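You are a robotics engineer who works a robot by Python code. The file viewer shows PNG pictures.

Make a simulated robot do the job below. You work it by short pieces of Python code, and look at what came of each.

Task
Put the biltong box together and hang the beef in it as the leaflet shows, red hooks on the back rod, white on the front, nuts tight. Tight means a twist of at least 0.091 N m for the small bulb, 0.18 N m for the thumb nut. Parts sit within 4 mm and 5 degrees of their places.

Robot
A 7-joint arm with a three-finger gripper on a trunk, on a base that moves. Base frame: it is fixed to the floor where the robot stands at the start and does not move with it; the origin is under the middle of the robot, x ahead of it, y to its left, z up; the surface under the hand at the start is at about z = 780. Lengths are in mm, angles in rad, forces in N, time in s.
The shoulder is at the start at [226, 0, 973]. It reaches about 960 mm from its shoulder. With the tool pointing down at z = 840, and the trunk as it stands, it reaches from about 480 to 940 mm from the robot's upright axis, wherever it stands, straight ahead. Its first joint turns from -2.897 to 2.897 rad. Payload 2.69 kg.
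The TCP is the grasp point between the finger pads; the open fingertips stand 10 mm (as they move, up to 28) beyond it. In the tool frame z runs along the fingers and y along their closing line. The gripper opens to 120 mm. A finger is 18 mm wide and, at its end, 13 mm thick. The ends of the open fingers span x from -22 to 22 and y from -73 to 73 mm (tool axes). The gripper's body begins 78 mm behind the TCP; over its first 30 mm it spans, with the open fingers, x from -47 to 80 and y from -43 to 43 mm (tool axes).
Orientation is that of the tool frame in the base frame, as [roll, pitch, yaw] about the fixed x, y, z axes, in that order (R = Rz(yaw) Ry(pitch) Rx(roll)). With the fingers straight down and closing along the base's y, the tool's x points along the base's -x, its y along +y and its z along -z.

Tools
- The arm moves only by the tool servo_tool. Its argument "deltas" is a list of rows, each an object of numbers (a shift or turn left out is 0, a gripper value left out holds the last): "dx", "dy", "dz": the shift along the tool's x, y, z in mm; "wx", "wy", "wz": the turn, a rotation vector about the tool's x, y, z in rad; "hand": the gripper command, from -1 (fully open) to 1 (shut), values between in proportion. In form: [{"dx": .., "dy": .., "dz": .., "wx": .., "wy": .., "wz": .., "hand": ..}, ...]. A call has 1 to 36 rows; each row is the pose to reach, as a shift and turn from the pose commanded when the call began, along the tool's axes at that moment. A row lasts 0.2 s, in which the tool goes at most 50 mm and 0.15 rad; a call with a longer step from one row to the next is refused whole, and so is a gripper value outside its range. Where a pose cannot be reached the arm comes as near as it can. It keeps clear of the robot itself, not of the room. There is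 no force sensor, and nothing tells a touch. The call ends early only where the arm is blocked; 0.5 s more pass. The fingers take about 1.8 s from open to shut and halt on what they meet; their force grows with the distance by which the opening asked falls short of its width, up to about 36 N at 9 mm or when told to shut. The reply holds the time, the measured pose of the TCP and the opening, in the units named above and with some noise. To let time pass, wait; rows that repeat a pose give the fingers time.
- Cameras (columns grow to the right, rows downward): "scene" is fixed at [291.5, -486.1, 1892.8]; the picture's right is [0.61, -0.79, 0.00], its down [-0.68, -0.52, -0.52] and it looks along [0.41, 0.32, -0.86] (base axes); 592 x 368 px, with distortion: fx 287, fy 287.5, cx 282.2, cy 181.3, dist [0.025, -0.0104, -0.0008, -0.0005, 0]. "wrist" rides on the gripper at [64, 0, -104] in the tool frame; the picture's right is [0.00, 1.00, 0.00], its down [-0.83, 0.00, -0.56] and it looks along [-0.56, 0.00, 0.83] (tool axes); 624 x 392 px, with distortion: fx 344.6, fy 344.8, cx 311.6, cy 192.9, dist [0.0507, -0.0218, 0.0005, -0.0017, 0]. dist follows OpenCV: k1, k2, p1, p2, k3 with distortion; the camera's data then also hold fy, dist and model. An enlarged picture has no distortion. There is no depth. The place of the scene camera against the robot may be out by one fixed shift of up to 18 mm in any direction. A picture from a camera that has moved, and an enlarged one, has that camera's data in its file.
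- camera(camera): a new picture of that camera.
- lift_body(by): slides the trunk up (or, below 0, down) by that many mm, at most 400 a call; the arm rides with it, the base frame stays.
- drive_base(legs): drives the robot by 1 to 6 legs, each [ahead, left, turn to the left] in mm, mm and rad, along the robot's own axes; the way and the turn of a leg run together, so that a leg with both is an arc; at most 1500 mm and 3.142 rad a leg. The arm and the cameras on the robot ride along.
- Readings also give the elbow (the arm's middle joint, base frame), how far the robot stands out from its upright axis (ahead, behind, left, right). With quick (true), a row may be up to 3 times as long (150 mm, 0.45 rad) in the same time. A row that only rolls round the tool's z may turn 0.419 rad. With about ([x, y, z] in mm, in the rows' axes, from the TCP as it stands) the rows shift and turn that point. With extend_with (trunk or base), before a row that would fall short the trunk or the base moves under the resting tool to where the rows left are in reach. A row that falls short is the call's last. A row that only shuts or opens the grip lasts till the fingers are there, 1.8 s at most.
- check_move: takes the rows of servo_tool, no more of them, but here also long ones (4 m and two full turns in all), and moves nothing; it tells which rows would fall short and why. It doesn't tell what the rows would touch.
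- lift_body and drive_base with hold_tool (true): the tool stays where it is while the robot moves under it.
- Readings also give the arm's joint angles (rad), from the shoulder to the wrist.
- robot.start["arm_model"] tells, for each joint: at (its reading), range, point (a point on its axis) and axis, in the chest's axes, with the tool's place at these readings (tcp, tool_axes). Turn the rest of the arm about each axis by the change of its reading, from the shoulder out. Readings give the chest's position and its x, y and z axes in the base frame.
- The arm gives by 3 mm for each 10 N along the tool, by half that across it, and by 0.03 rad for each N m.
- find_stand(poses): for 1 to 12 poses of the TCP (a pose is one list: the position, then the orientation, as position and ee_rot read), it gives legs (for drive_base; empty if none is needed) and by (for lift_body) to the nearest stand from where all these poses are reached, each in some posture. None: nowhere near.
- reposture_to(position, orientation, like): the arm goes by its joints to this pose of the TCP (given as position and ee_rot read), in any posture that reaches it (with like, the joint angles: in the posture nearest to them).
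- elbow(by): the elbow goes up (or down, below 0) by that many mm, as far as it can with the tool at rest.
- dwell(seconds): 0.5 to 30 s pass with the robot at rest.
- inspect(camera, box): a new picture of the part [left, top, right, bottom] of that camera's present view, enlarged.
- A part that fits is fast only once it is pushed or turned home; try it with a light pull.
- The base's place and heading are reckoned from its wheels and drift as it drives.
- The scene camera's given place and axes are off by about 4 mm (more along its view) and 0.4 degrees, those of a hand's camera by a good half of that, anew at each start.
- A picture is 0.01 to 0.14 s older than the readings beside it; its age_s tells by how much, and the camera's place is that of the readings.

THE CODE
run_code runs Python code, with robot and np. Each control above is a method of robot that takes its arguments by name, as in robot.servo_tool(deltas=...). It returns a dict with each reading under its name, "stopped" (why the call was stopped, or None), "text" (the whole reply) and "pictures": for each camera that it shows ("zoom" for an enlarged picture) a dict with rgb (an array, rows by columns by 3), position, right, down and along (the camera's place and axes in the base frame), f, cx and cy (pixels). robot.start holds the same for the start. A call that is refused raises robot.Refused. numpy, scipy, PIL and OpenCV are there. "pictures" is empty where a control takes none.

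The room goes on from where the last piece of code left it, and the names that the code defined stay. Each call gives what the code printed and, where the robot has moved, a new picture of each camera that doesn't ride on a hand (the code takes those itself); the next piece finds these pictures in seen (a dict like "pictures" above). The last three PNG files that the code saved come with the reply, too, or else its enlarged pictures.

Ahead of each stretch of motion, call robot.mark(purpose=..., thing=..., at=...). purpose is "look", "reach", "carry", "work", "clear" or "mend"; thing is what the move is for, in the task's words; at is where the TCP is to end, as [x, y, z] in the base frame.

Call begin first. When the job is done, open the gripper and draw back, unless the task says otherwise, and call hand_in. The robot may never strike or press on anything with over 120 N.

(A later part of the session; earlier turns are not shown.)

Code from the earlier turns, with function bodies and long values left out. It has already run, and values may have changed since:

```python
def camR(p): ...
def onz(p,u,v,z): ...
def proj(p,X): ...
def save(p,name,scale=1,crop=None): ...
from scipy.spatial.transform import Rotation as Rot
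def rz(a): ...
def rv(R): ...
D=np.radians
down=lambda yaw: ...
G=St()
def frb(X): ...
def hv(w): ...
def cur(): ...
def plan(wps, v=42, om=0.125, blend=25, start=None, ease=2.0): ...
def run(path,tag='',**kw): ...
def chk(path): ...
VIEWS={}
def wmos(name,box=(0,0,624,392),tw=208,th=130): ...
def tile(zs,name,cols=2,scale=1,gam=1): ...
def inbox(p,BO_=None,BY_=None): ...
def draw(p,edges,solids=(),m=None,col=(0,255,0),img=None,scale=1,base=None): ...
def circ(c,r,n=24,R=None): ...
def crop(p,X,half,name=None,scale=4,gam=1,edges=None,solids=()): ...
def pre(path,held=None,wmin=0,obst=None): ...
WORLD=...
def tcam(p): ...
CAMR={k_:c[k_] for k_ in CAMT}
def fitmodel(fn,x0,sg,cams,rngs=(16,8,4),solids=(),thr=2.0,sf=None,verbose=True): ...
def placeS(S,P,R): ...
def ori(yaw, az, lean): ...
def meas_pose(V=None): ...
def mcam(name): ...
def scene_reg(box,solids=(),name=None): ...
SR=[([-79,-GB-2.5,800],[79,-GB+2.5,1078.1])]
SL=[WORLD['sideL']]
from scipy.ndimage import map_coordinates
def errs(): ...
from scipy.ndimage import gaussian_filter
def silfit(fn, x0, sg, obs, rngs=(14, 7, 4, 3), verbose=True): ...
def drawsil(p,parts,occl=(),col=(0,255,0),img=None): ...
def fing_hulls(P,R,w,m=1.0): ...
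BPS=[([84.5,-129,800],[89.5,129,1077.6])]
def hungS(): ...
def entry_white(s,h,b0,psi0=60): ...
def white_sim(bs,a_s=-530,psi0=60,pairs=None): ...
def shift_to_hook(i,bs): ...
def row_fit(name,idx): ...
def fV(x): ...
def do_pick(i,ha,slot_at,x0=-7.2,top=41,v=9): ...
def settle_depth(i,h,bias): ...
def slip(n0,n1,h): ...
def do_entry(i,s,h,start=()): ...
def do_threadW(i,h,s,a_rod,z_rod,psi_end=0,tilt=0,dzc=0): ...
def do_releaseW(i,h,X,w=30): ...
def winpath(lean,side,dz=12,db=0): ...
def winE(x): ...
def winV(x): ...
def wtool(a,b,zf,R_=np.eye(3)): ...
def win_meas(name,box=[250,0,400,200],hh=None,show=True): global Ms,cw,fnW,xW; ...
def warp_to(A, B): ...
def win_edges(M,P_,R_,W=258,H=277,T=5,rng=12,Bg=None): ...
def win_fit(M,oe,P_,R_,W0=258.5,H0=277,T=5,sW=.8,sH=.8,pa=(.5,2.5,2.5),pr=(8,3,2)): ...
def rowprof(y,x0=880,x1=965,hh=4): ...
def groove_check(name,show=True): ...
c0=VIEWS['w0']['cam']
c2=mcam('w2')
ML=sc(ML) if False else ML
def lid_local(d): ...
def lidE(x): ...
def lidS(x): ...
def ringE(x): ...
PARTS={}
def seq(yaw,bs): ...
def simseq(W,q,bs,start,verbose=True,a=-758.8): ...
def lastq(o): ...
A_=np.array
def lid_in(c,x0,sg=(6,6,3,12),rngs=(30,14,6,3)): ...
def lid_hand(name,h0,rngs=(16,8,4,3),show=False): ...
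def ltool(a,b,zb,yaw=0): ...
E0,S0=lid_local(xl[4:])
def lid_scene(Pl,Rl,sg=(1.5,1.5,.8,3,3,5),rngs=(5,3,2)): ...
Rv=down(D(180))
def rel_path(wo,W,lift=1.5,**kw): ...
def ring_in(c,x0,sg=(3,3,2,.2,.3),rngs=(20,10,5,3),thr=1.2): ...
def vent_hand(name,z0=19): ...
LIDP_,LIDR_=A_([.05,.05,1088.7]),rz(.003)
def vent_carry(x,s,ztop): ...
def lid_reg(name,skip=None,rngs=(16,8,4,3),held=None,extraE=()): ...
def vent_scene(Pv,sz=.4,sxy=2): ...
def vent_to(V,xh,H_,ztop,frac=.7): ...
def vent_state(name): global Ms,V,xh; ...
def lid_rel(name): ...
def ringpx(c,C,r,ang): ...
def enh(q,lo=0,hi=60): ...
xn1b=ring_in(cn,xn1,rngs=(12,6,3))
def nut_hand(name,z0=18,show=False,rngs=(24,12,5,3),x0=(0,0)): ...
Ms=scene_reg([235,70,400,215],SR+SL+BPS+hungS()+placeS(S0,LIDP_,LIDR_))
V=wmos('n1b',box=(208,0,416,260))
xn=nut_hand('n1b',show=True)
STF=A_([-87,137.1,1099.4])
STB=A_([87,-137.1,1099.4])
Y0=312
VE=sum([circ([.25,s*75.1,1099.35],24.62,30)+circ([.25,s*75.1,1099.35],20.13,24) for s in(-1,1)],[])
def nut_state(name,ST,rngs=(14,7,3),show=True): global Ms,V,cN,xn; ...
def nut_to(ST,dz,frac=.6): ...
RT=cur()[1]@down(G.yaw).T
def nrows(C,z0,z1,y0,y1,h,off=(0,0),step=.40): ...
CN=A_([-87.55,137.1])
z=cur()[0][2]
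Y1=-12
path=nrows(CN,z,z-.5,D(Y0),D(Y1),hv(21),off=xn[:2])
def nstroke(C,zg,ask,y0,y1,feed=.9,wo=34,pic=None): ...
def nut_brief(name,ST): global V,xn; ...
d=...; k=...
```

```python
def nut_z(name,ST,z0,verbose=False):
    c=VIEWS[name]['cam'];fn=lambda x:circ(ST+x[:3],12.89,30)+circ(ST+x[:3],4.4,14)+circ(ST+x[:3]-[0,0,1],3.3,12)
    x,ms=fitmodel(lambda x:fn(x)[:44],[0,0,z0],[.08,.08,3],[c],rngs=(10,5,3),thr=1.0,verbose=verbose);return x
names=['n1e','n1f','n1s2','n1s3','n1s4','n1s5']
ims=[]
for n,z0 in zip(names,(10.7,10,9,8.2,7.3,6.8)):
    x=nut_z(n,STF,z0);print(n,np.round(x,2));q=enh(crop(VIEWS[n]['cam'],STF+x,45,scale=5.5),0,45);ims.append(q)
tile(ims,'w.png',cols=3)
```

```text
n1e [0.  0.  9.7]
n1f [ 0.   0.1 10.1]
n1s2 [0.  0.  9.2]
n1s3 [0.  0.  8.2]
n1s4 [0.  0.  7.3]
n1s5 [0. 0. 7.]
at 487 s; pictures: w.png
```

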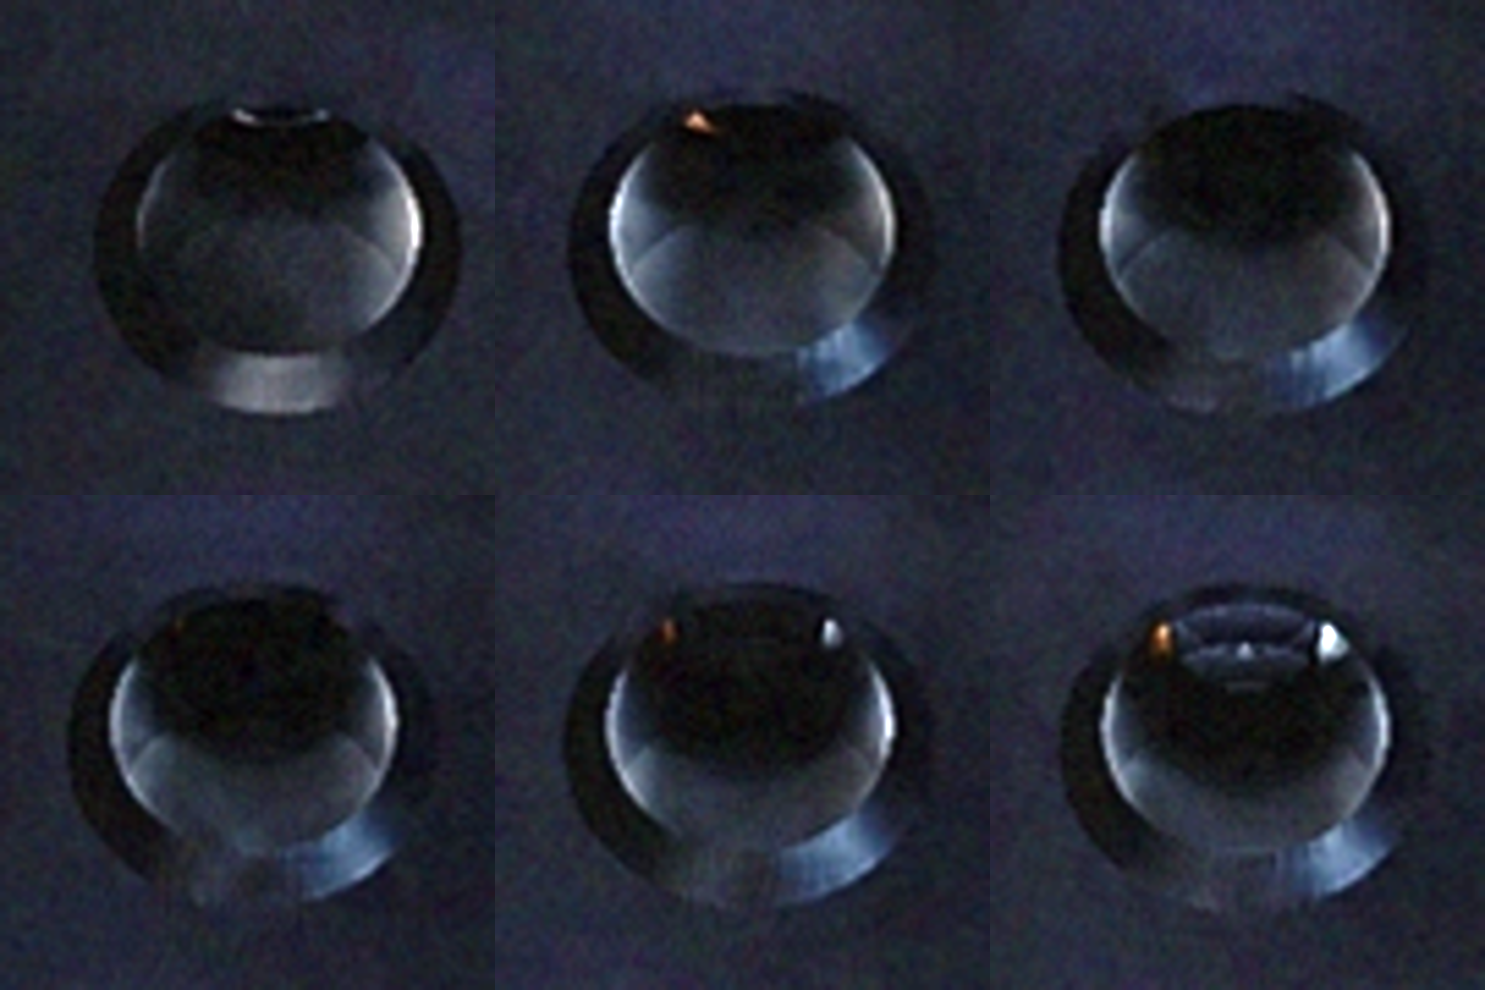

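```python
def knurl(name,x,T=12.0,show=False):
    # radius of the lower rim of the knurl against the lid, and of the far top rim, by angle (tool axes)
    ct=tcam(VIEWS[name]);I=np.log(gaussian_filter(ct['rgb'].astype(np.float32)[...,0],.8)+12);rs=np.arange(11.5,15,.04);A=[];Rr=[];strip=[]
    for a in list(np.arange(-50,50.1,1.5))+list(np.arange(128,232.1,1.5)):
        z=x[2]+(T if a<90 else .5);u=proj(ct,np.c_[x[0]+rs*np.cos(D(a)),x[1]+rs*np.sin(D(a)),np.full(len(rs),z)]);pr=map_coordinates(I,[u[:,1],u[:,0]],order=1);g=pr[8:]-pr[:-8];w=np.clip(g-.6*g.max(),0,None);A.append(a);Rr.append(w@rs[4:-4]/w.sum());strip.append(pr)
    A,Rr=np.array(A),np.array(Rr);out=[]
    for m in(A<90,A>90):
        a=D(A[m]);M=np.c_[np.ones(m.sum()),np.cos(a),np.sin(a),np.cos(12*a),np.sin(12*a)];co=np.linalg.lstsq(M,Rr[m],rcond=None)[0];out.append((np.degrees(np.arctan2(co[4],co[3]))/12%30,np.hypot(co[3],co[4]),np.std(M@co-Rr[m])))
    print(name,'knurl angle near/far',np.round(out,2).tolist());return out[0][0]
for n,z0 in(('n1d',17.4),('n1e',17.4),('n1f',17.4),('n1s2',15.2),('n1s3',16.2),('n1s4',16.5),('n1p5',17.3),('n1s5',16.8)):
    ct=tcam(VIEWS[n]);x,_=fitmodel(lambda x:circ(x[:3],12.89,30)+circ(x[:3],4.4,14),[0,0,z0],[3,3,.3],[ct],rngs=(14,7,3),thr=1.2,verbose=False);print(np.round(x,2),end=' ');knurl(n,x)
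```

```text
[-0.3  0.1 17.4] n1d knurl angle near/far [[26.12, 0.21, 0.16], [8.26, 0.01, 0.03]]
[-0.3  0.1 17.5] n1e knurl angle near/far [[25.64, 0.22, 0.19], [10.06, 0.01, 0.02]]
[-0.5  0.1 17.4] n1f knurl angle near/far [[23.97, 0.24, 0.37], [11.22, 0.03, 0.03]]
[-0.2  0.  15.2] n1s2 knurl angle near/far [[13.24, 0.25, 0.31], [5.26, 0.04, 0.12]]
[-0.2 -0.  16.2] n1s3 knurl angle near/far [[4.38, 0.24, 0.25], [14.36, 0.03, 0.04]]
[-0.2  0.  16.5] n1s4 knurl angle near/far [[13.2, 0.31, 0.34], [6.85, 0.09, 0.2]]
[ 0.2 -0.  17.2] n1p5 knurl angle near/far [[7.23, 0.07, 0.25], [12.41, 0.02, 0.04]]
[ 0.2  0.  16.8] n1s5 knurl angle near/far [[8.97, 0.35, 0.22], [6.67, 0.06, 0.25]]
at 487 s; pictures: none, as the robot has not moved
```

```python
def yawlag(n=6):
    # mean of several fresh readings (pictures cost nothing)
    out=[]
    for _ in range(n):
        z=robot.camera(camera='wrist');c=inbox(z['pictures']['wrist']);R2_=Rot.from_matrix(camR(c).T@camR(CAMR)).as_matrix();out.append(rv(R2_@cur()[1].T)[2]*1000)
    return np.round(out,1)
def nturn(C,y1,ask,step=.12):
    z=cur()[0][2];assert run(nrows(C,z,z,G.yaw,D(y1),hv(ask),step=step),'turn');G.yaw=D(y1)
def nregrip(C,zg,y0,ask,wo=34):
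    p,R=cur();ho=hv(wo);back=[(p,R,ho)]+nrows(C,p[2],zg,G.yaw,D(y0),ho);back+=[(back[-1][0],back[-1][1],hv(ask))];assert run(back,'back');G.yaw=D(y0)
nregrip(CN,1120.0,78,21.5);d,lag=nut_brief('n1t0',STF)
nturn(CN,64,21.5);d,lag=nut_brief('n1t1',STF)
for n in('n1t0','n1t1'): knurl(n,xn)
tile([crop(tcam(VIEWS[n]),[0,0,18],160,scale=2.2,gam=.45) for n in('n1t0','n1t1')],'w.png')
```

```text
back t=489.1 tcp(box) [ -87.4  137.2 1121.8] err [0.2 0.1 1.8] rerr(mrad) [-2.4 -1.3 -1.4] w=26.6 q=[-1.23, 2.09, 1.22, 1.51, 1.04, 1.91, 1.32] E [-403.  262. 1225.] chestz 1038 stop=None
fit [61] [0.31] [-0.766, 0.017, 16.731] sd [0.216, 0.05, 0.382]
reg n=185 med=0.41 in=0.82 x=[ 0.2 -1.1  2.5  4.5 -3.3 -3.1] sd=[0.1 0.3 0.2 2.  0.7 1.8]
 true tool [ -86.8  136.4 1122.8] true-cmd [ 0.8 -0.7  2.8] [ 4.5 -3.3 -3.1] true-meas [ 0.6 -0.8  1. ] [ 6.9 -2.  -1.7]
>> n1t0 nut top - stud [0.38, 0.27, 6.7] in hand [-0.77, 0.02, 16.73] lag -3.1
turn t=490.2 tcp(box) [ -87.6  137.1 1121.9] err [-0.1 -0.   1.9] rerr(mrad) [-2.5 -5.5 10.9] w=26.6 q=[-1.22, 2.06, 1.19, 1.51, 1.07, 1.94, 1.53] E [-395.  265. 1216.] chestz 1038 stop=None
fit [65] [0.39] [-0.946, 0.029, 16.71] sd [0.213, 0.05, 0.375]
reg n=214 med=0.39 in=0.74 x=[ 0.2 -1.7  3.9  0.5 -5.9 11.2] sd=[0.2 0.3 0.2 1.6 0.7 1.8]
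 true tool [ -87.4  135.8 1124.1] true-cmd [ 0.1 -1.3  4.1] [ 0.5 -5.9 11.2] true-meas [ 0.2 -1.3  2.2] [ 3.  -0.4  0.3]
>> n1t1 nut top - stud [-0.02, -0.35, 7.99] in hand [-0.95, 0.03, 16.71] lag 11.2
n1t0 knurl angle near/far [[8.02, 0.06, 0.42], [3.67, 0.01, 0.02]]
n1t1 knurl angle near/far [[4.23, 0.05, 0.42], [18.52, 0.01, 0.03]]
at 490 s; pictures: scene, w.png
```

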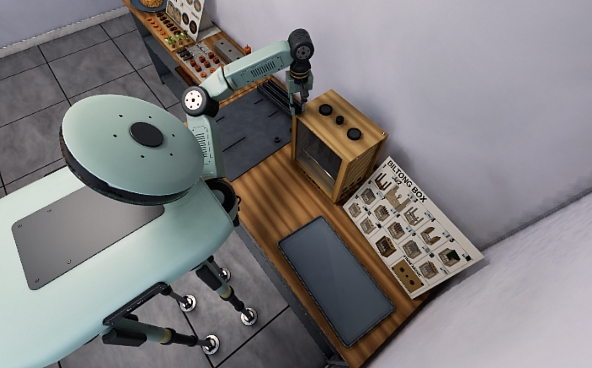

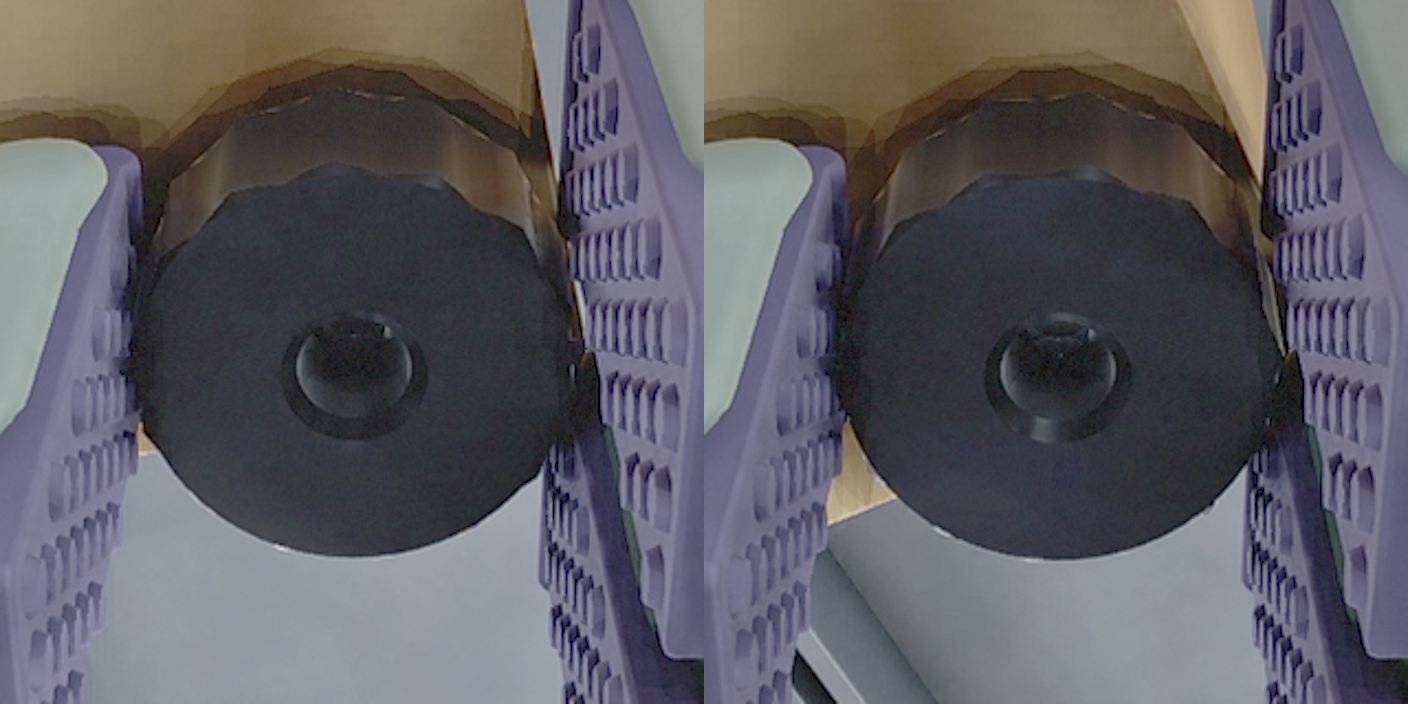

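```python
la=yawlag(8);p,R=cur();robot.mark(purpose='clear',thing='thumb nut',at=frb(p+[0,0,30]).tolist())
assert run([(p,R,hv(38))],'release');lb=yawlag(8);d,lag=nut_brief('n1t2',STF);print(la,lb,'spring %.1f mrad -> %.2f Nm'%(la.mean()-lb.mean(),(la.mean()-lb.mean())/30))
tile([crop(tcam(VIEWS[n]),[0,0,18],200,scale=1.8,gam=.45) for n in('n1t1','n1t2')],'w.png')
```

```text
release t=490.8 tcp(box) [ -87.6  137.2 1121.9] err [-0.   0.1  1.9] rerr(mrad) [-2.6 -5.5 -2.1] w=38.2 q=[-1.22, 2.06, 1.19, 1.51, 1.07, 1.94, 1.54] E [-394.  264. 1213.] chestz 1038 stop=None
fit [81] [0.3] [-0.804, 0.004, 16.709] sd [0.185, 0.04, 0.323]
reg n=211 med=0.30 in=0.76 x=[-0.5 -1.1  4.  -0.6 -5.6 -1.3] sd=[0.2 0.3 0.2 1.5 0.7 1.5]
 true tool [ -87.4  135.9 1124.1] true-cmd [ 0.1 -1.2  4.1] [-0.6 -5.6 -1.3] true-meas [ 0.1 -1.3  2.2] [ 1.9 -0.1  0.8]
>> n1t2 nut top - stud [-0.04, -0.38, 8.0] in hand [-0.8, 0.0, 16.71] lag -1.3
[10.5 10.5 10.5 10.5 10.5 10.5 10.5 10.5] [-0.4 -0.4 -0.4 -0.4 -0.4 -0.4 -0.4 -0.4] spring 10.9 mrad -> 0.36 Nm
at 491 s; pictures: scene, w.png
```

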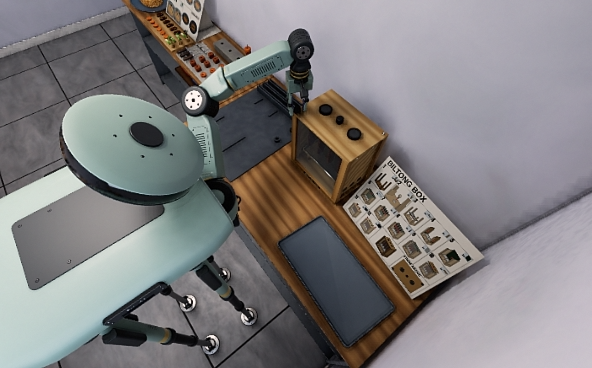

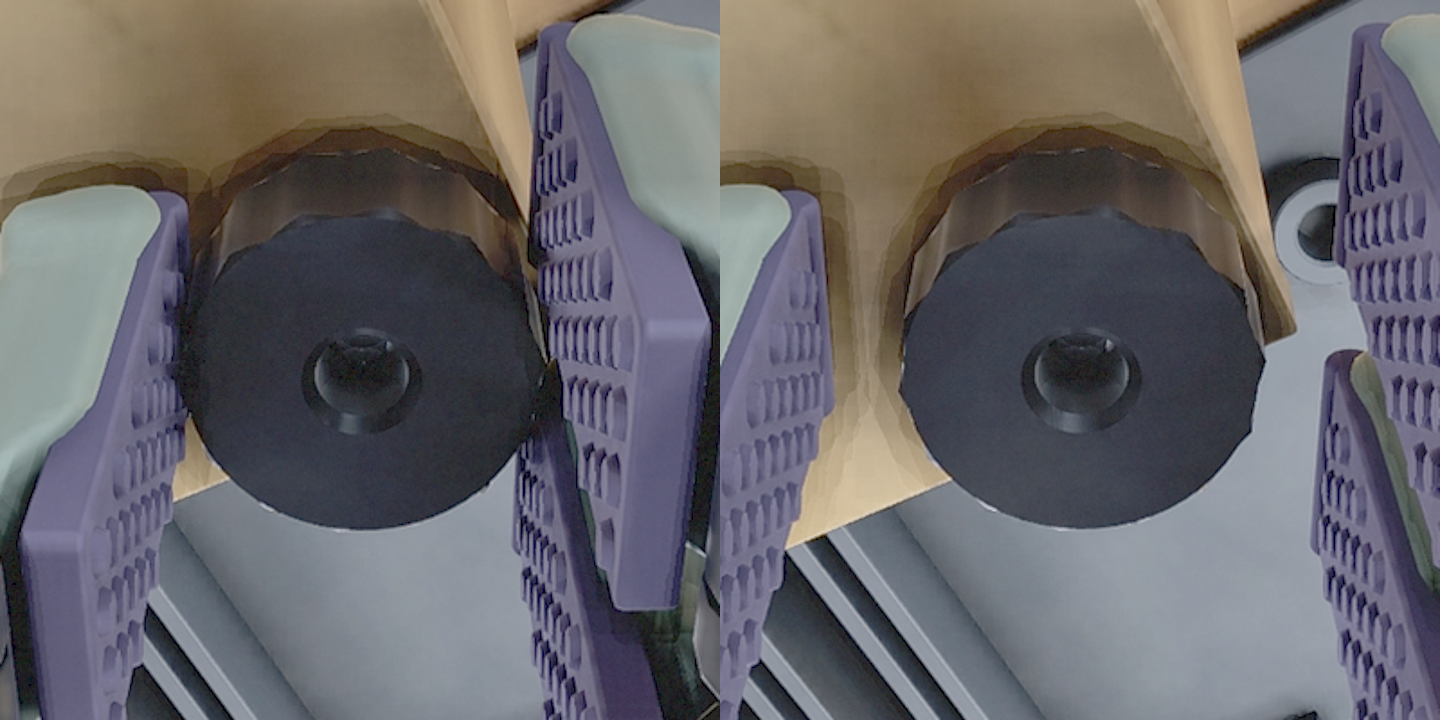

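```python
def matE(x):
    R_=rz(x[3]/1000);C=A_(x[:3]);return [(C+R_@[3,0,0],C+R_@[330,0,0]),(C+R_@[0,3,0],C+R_@[0,100,0])]
print(onz(c0,1325/.8,229/.8,782))
xm,ms=fitmodel(matE,[*onz(c0,1325/.8,229/.8,782)[:2],782,56],[3,3,3,5],[ML,c0,c2],rngs=(6,3,2))
xq,ms=fitmodel(ringE,PARTS['n1'],[3,3,3,.3,.3],[ML,c0],rngs=(4,3,2))
xm2,ms=fitmodel(matE,xm,[3,3,3,5],[ML,c0],rngs=(3,2))
print('nut height',xq[2]-xm2[2])
Cm=A_(xm2[:3]);tile([draw(crop(c_,Cm,40,scale=7,gam=.5),matE(xm2)) for c_ in(ML,c0)]+[enh(crop(mcam('v1a'),[*xn1b[:2],790],115,scale=2.43),0,30),enh(crop(Ms,STF+[0,0,-2],40,scale=7),0,120)],'s.png')
```

```text
[-392.3  217.3  782. ]
fit [51, 63, 39] [0.18, 0.35, 0.36] [-392.221, 215.335, 780.901, 57.549] sd [0.222, 0.216, 0.187, 1.136]
fit [60, 59] [0.12, 0.18] [-290.326, 266.088, 798.656, 13.013, 4.244] sd [0.15, 0.14, 0.212, 0.115, 0.133]
fit [51, 65] [0.05, 0.09] [-392.28, 215.642, 781.129, 54.478] sd [0.211, 0.222, 0.192, 1.279]
nut height 17.526484853170928
at 491 s; pictures: s.png
```

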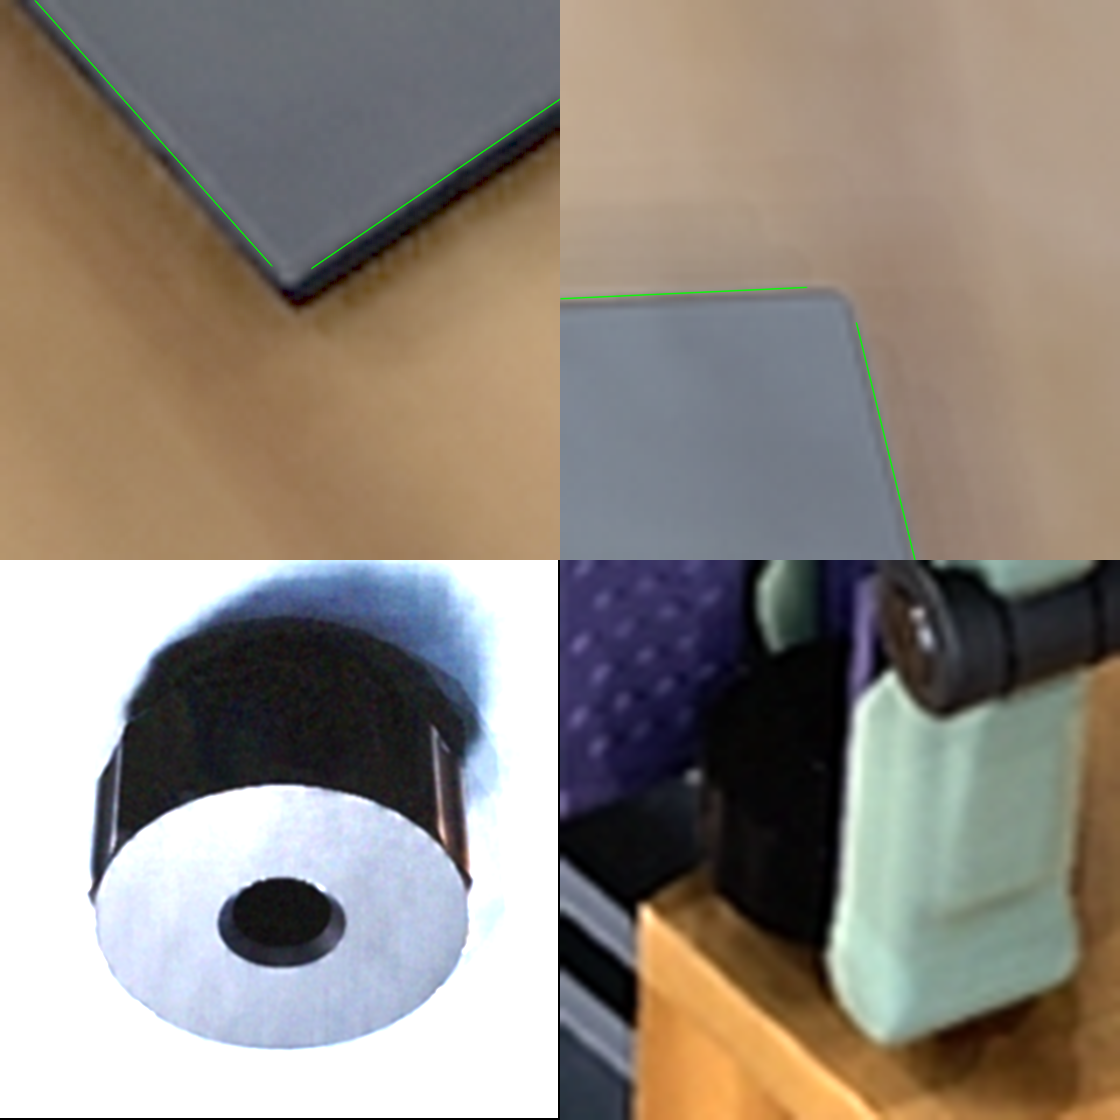

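```python
WORLD['nutF']=([-100.5,123.6,1088],[-73.5,150.6,1106.5]);p,R=cur()
x2=PARTS['n2'];g=A_([x2[0]-1.0,x2[1]+1.2,798.0+17.6-1.2])
W=[(p+[0,0,28],R,38),(A_([-45,240,1140.]),ori(105,205,8),42),(A_([0,282,1000.]),ori(150,205,5),42),(g+[0,0,50],Rv,42),(g,Rv,40)]
path=plan(W,v=40,om=.14,blend=14,ease=3);r=pre(path,wmin=38);assert 'every row' in r['text']
robot.mark(purpose='reach',thing='thumb nut',at=frb(g).tolist());assert run(path,'reach');V=wmos('n2a');xn=nut_hand('n2a',show=True,rngs=(36,20,10,5,3))
Ms=scene_reg([270,50,400,215],SR+SL+BPS+hungS()+placeS(S0,LIDP_,LIDR_));Pf,Rf=lid_scene(LIDP_,LIDR_)
q=crop(Ms,STF+[0,0,-2],40,scale=8,gam=.6);tile([q,draw(q,circ(STF+[0,0,7],12.9,24)+circ(STF+[0,0,-5],13.2,24)+circ([*STF[:2],1088.7],8,24))],'s.png')
```

```text
sim: rows 20 maxerr 0.0 0.000 forearm axis clear 32 rack row 18 margins [1.62, 0.05, 0.78, 1.07, 1.54, 0.03, 1.45] q [-1.13, 1.76, 1.78, 1.28, 1.32, 1.43, -0.11] E [-351.  289. 1093.]
clear: ['fing/nutF 1.0@0', 'fing/table 3.8@19', 'fing/lid 5.4@0', 'fing/n2 5.8@19', 'fing/FL 14.1@0', 'fing/studF 14.4@0', 'fing/sideL 16.3@0']
check: every row is in reach
reach t=495.5 tcp(box) [  8.6 284.2 817.5] err [0.2 0.9 3.1] rerr(mrad) [-0.6 -1.   1.3] w=40.6 q=[-1.13, 1.74, 1.74, 1.27, 1.36, 1.46, -0.12] E [-351.  287. 1085.] chestz 1037 stop=None
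fit [26] [0.92] [1.676, -3.676, 14.769] sd [0.338, 0.081, 0.678]
reg n=344 med=0.25 in=0.88 x=[ 0.2 -0.1 -0.1 -0.1 -0.1  0.2] sd=[0.5 0.5 0.6 0.5 0.5 0.5]
 scene shift px [-0.3  0. ]
fit [214] [0.21] [0.06, -0.057, 0.024, -0.23, 0.008, -0.436] sd [0.426, 0.289, 0.552, 1.482, 1.718, 1.348]
lid [0.11, -0.01, 1088.72] [-0.2, 0.0, 2.6] holes-studs [[-0.24, -0.23, -19.71], [0.46, 0.21, -19.64]]
at 496 s; pictures: scene, w.png, s.png
```

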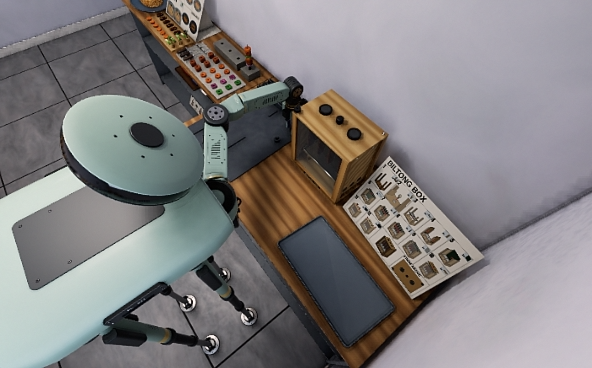

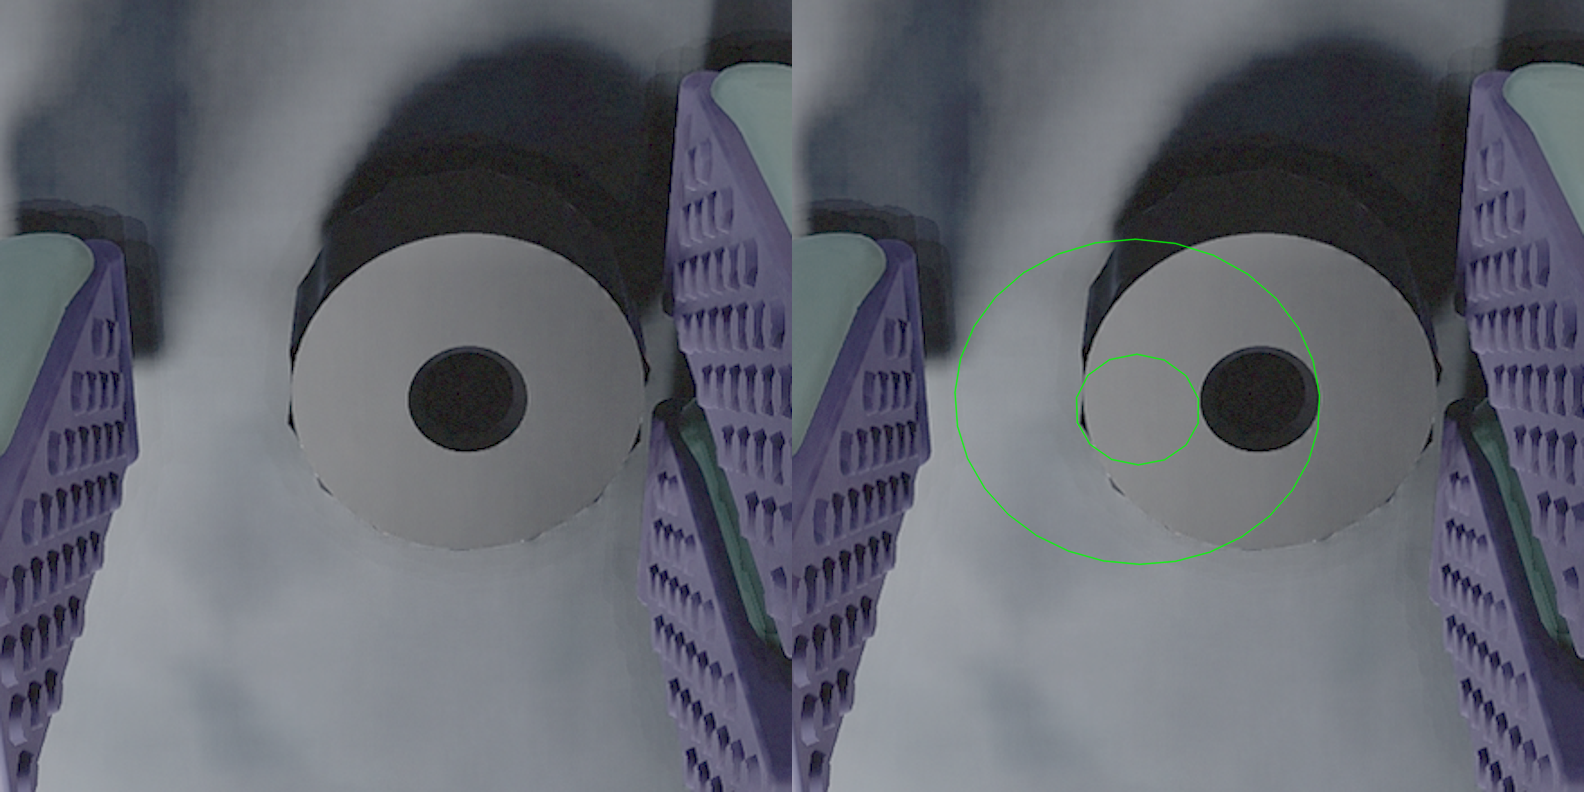

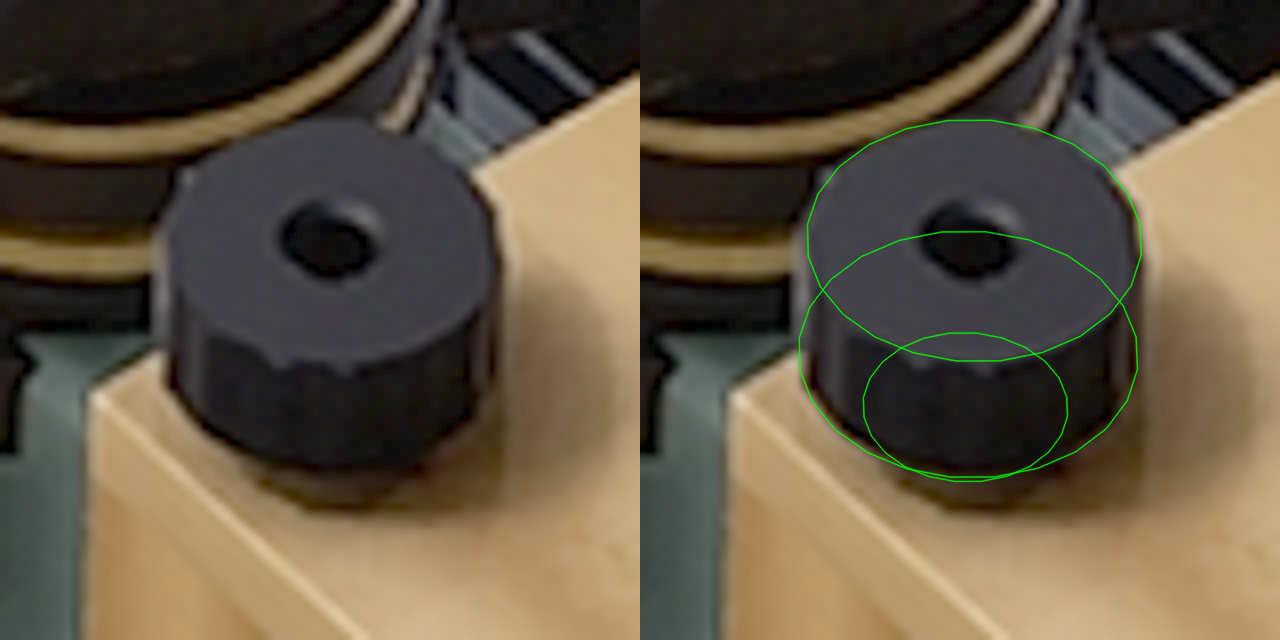

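```python
xn=nut_hand('n2a',x0=(1,5),rngs=(12,6,3));p,R=cur();g2=p+R@[xn[0],xn[1],xn[2]-17.3]
path=plan([(g2,R,36)],v=5)+[(g2,R,hv(21))];assert run(path,'grasp');V=wmos('n2b',box=(208,0,416,260));xn=nut_hand('n2b',show=True,rngs=(14,7,3))
WORLD.pop('n2');p,R=cur()
NUTP=np.array([[r_*np.cos(t),r_*np.sin(t),z_] for r_,z_ in((13.3,17.5),(13.3,29.5),(11,35)) for t in np.linspace(0,6.28,12)])
Y0=305;hov=STB+[-1.8,.3,5+17.6+xn[2]-3.2]
W=[(p+[0,0,45],R),(A_([0,275,1000.]),ori(215,205,5)),(A_([15,215,1160.]),ori(245,205,10)),(A_([70,-60,1160.]),ori(290,190,6)),(hov+[-2,8,14],ori(Y0-3,190,1)),(hov,down(D(Y0)))]
path=plan(W,v=42,om=.14,blend=14,ease=3);print(len(path));r=pre(path,held=NUTP,wmin=25)
pe=hov+[0,0,-14];rr=[(pe,down(D(y)),hv(21)) for y in np.linspace(Y0,-18,15)]
r=pre(path[::2]+path[-1:]+rr,wmin=25)
```

```text
fit [88] [0.21] [0.536, 5.104, 18.704] sd [0.141, 0.035, 0.278]
grasp t=497.3 tcp(box) [  8.8 278.6 815.2] err [-0.1  0.4  2.2] rerr(mrad) [ 0.6 -1.   1.3] w=26.3 q=[-1.13, 1.74, 1.74, 1.28, 1.36, 1.46, -0.13] E [-350.  291. 1086.] chestz 1037 stop=None
fit [73] [0.21] [-0.149, 0.043, 17.288] sd [0.163, 0.04, 0.312]
22
sim: rows 22 maxerr 0.1 0.000 forearm axis clear 31 rack row 0 margins [1.68, 0.0, 0.83, 0.45, 1.5, 0.0, 0.37] q [-0.08, 2.1, 1.64, 0.48, 1.25, 2.0, -2.63] E [-220.  -27. 1211.]
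clear: ['held/table -2.8@0', 'fing/table 4.2@0', 'held/studB 5.2@21', 'fing/studB 11.4@21', 'held/lid 12.2@21', 'fing/lid 19.2@21', 'held/BR 20.7@21']
check: every row is in reach
sim: rows 27 maxerr 0.1 0.000 forearm axis clear 31 rack row 0 margins [1.68, 0.0, 0.83, 0.45, 1.5, 0.0, 0.06] q [-0.14, 2.04, 1.48, 0.59, 1.36, 2.01, 2.94] E [-213.   -8. 1199.]
clear: ['fing/table 4.2@0', 'fing/lid 5.2@12', 'fing/studB 6.5@23', 'fing/BR 13.7@12', 'fing/sideR 16.0@12', 'cam/wall 16.1@17', 'fing/backp 16.5@12']
check: every row is in reach
at 497 s; pictures: scene, w.png
```

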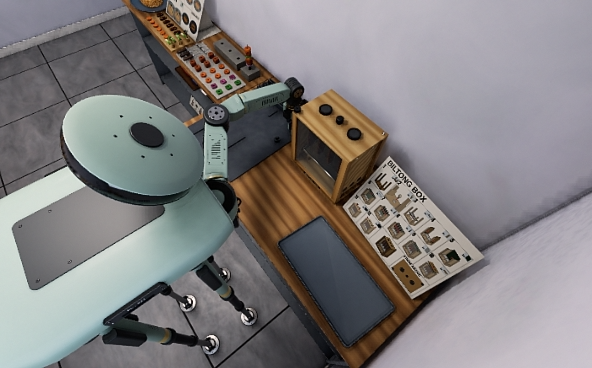

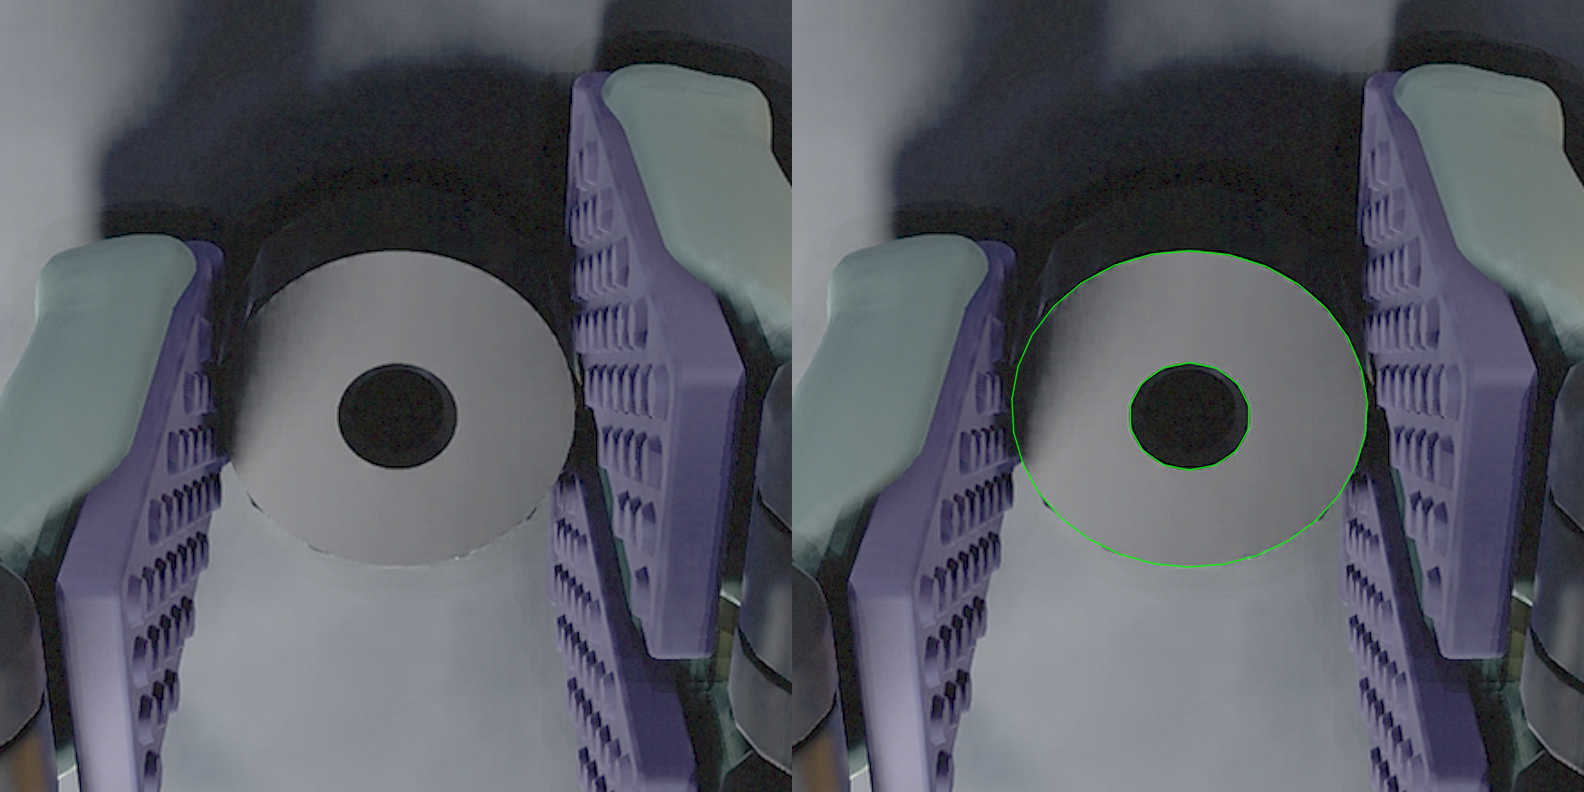

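```python
Y0,Y1=314,-10
W=[(p+[0,0,45],R),(A_([0,275,1000.]),ori(218,205,5)),(A_([15,215,1160.]),ori(250,205,10)),(A_([70,-60,1160.]),ori(298,190,6)),(hov+[-2,8,14],ori(Y0-3,190,1)),(hov,down(D(Y0)))]
path=plan(W,v=42,om=.14,blend=14,ease=3);r=pre(path,held=NUTP,wmin=25);assert 'every row' in r['text']
robot.mark(purpose='carry',thing='thumb nut',at=frb(STB+[0,0,28]).tolist());assert run(path,'carry');G.yaw=D(Y0)
Pn=nut_state('n2c',STB)
```

```text
sim: rows 22 maxerr 0.1 0.000 forearm axis clear 31 rack row 0 margins [1.68, 0.0, 0.83, 0.45, 1.5, 0.0, 0.21] q [-0.08, 2.1, 1.64, 0.48, 1.25, 2.0, -2.79] E [-220.  -27. 1211.]
clear: ['held/table -2.7@0', 'fing/table 4.3@0', 'held/studB 5.2@21', 'fing/studB 11.3@21', 'held/lid 12.2@21', 'fing/lid 19.2@21', 'held/BR 20.7@21']
check: every row is in reach
carry t=502.1 tcp(box) [  84.9 -136.5 1139.7] err [-0.3  0.3  3.6] rerr(mrad) [ 1.9  1.  -2.4] w=26.3 q=[-0.08, 2.1, 1.65, 0.48, 1.24, 2.0, -2.78] E [-219.  -27. 1212.] chestz 1038 stop=None
fit [68] [0.25] [-0.195, 0.067, 17.351] sd [0.178, 0.047, 0.328]
reg n=32 med=0.10 in=1.00 x=[ 2.7 -0.3  1.1 -0.4 -1.4 -2.5] sd=[1.5 1.6 3.5 4.8 4.7 3.3]
 true tool [  87.9 -137.3 1137.3] true-cmd [ 2.7 -0.5  1.2] [-0.4 -1.4 -2.5] true-meas [ 3.  -0.7 -2.4] [-2.2 -2.4 -0.1]
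nut top - stud [1.15, -0.25, 20.55] tilt [-0.4, -1.4, -2.5]
reg n=278 med=0.42 in=0.78 x=[ 0.2 -0.  -0.2 -0.2 -0.1  0.2] sd=[0.6 0.5 0.6 0.5 0.5 0.6]
 scene shift px [-0.3 -0.1]
at 502 s; pictures: scene, w.png, s.png
```

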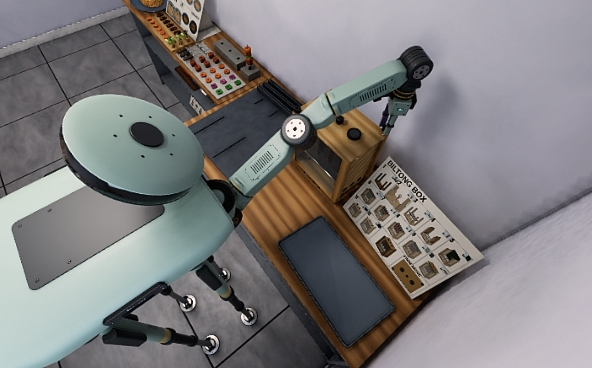

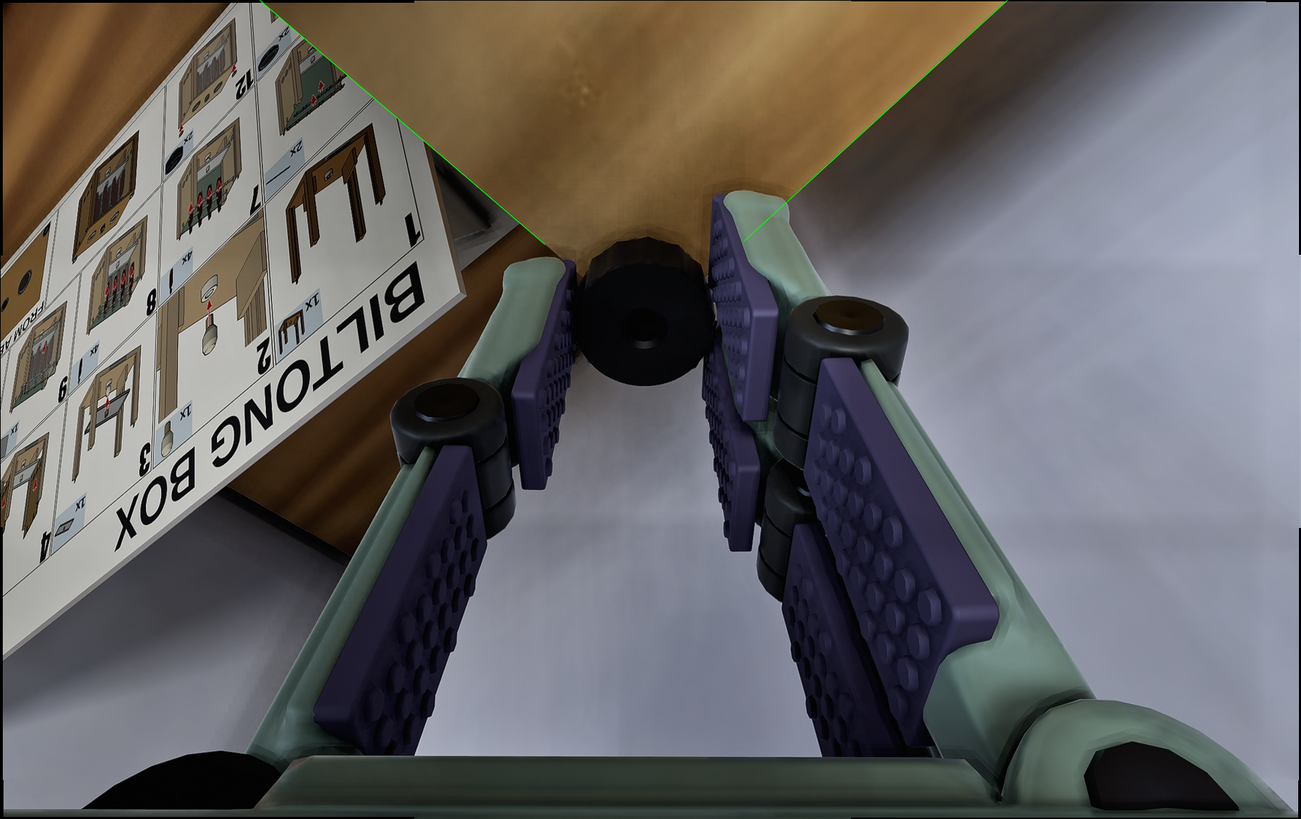

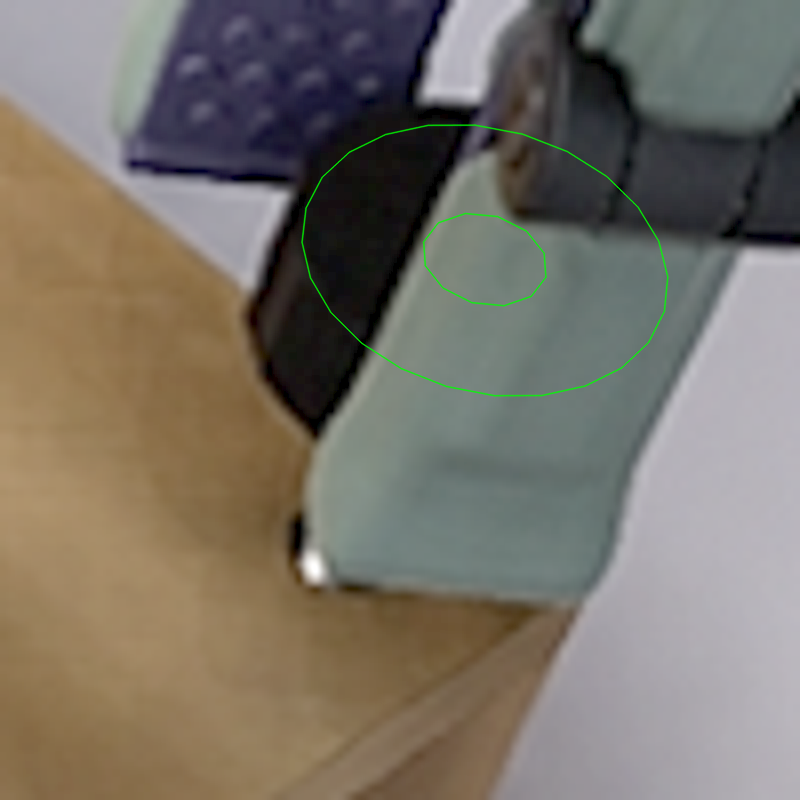

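```python
def nutV(P_): return [np.array([[P_[0]+13.1*np.cos(t),P_[1]+13.1*np.sin(t),P_[2]-z_] for z_ in(0,12) for t in np.arange(24)*np.pi/12])]
def br_fit(name):
    V=VIEWS[name];c=V['cam'];Pn=V['tP']+V['tR']@xn;corner=LIDP_+LIDR_@[100,-150,0];u=c['position']-corner;u/=u[2];Pm,Rm=meas_pose(V)
    s0=Pm[2]+.8-V['tP'][2];occ=fing_hulls(V['tP']+u*s0,V['tR'],G.w,1.5)
    x,ms=silfit(lambda x:nutV(Pn+u*x[0]+[x[1],x[2],0]),[s0,0,0],[1.2,.3,.3],[dict(cam=Ms,kind='dark',occl=occ)],rngs=(5,3,2))
    P_=Pn+u*x[0]+[x[1],x[2],0];print('s0 %.2f'%s0,'nut top - stud',np.round(P_-STB,2).tolist())
    tile([drawsil(crop(Ms,STB+[0,0,8],50,scale=8,gam=.7),nutV(P_),occ)],'s.png',cols=1);return P_
Pn=br_fit('n2c')
```

```text
sil [7] [0.7] [3.06, 0.1, -0.11] sd [0.96, 0.28, 0.29]
s0 3.65 nut top - stud [0.11, 0.83, 23.61]
at 502 s; pictures: s.png
```

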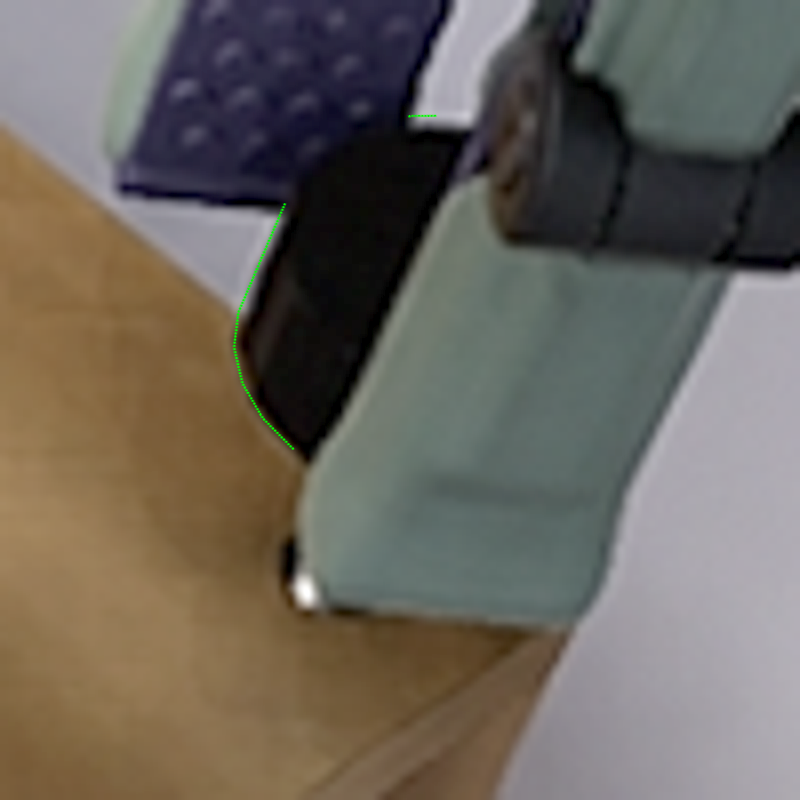

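```python
p,R=cur();path=plan([(p+[-.35,-.55,-4.5],R),(p+[-.35,-.55,-10.8],R)],v=2.5,blend=.8,ease=1.5);assert run(path,'set');e,_=errs()
if e[2]<5:
    assert run(plan([(p+[-.35,-.55,-14.6],R)],v=2,ease=1),'set')
Pn=nut_state('n2d',STB,show=False);Pn=br_fit('n2d');save(crop(tcam(V),[0,0,20],220,scale=1.8,gam=.45),'w.png')
```

```text
set t=503.5 tcp(box) [  84.3 -136.8 1129.9] err [-0.5  0.6  4.6] rerr(mrad) [-0.4 -8.2 -3.4] w=26.3 q=[-0.13, 2.1, 1.63, 0.57, 1.23, 1.97, -2.83] E [-220.  -11. 1213.] chestz 1038 stop=None
set t=504.2 tcp(box) [  85.8 -137.1 1126.1] err [0.9 0.2 4.6] rerr(mrad) [-0.4 -8.2 -1.4] w=26.3 q=[-0.14, 2.09, 1.63, 0.59, 1.22, 1.96, -2.84] E [-219.   -7. 1211.] chestz 1038 stop=None
fit [63] [0.28] [-0.302, 0.141, 17.299] sd [0.187, 0.045, 0.342]
reg n=33 med=0.22 in=0.97 x=[ 3.9 -0.3  1.7 -0.6 -2.4 -5.3] sd=[1.6 1.6 3.5 4.7 4.7 3.3]
 true tool [  88.8 -138.  1123.4] true-cmd [ 4.  -0.6  1.9] [-0.6 -2.4 -5.3] true-meas [ 3.  -0.8 -2.7] [-0.1  5.8 -3.9]
nut top - stud [2.15, -1.0, 6.67] tilt [-0.6, -2.4, -5.3]
reg n=282 med=0.39 in=0.78 x=[ 0.2 -0.1 -0.2 -0.2 -0.1  0.2] sd=[0.6 0.5 0.6 0.5 0.5 0.6]
 scene shift px [-0.3 -0.1]
sil [7] [0.48] [3.64, 0.07, -0.08] sd [0.91, 0.27, 0.28]
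s0 4.19 nut top - stud [0.75, 0.45, 10.31]
at 504 s; pictures: scene, s.png, w.png
```

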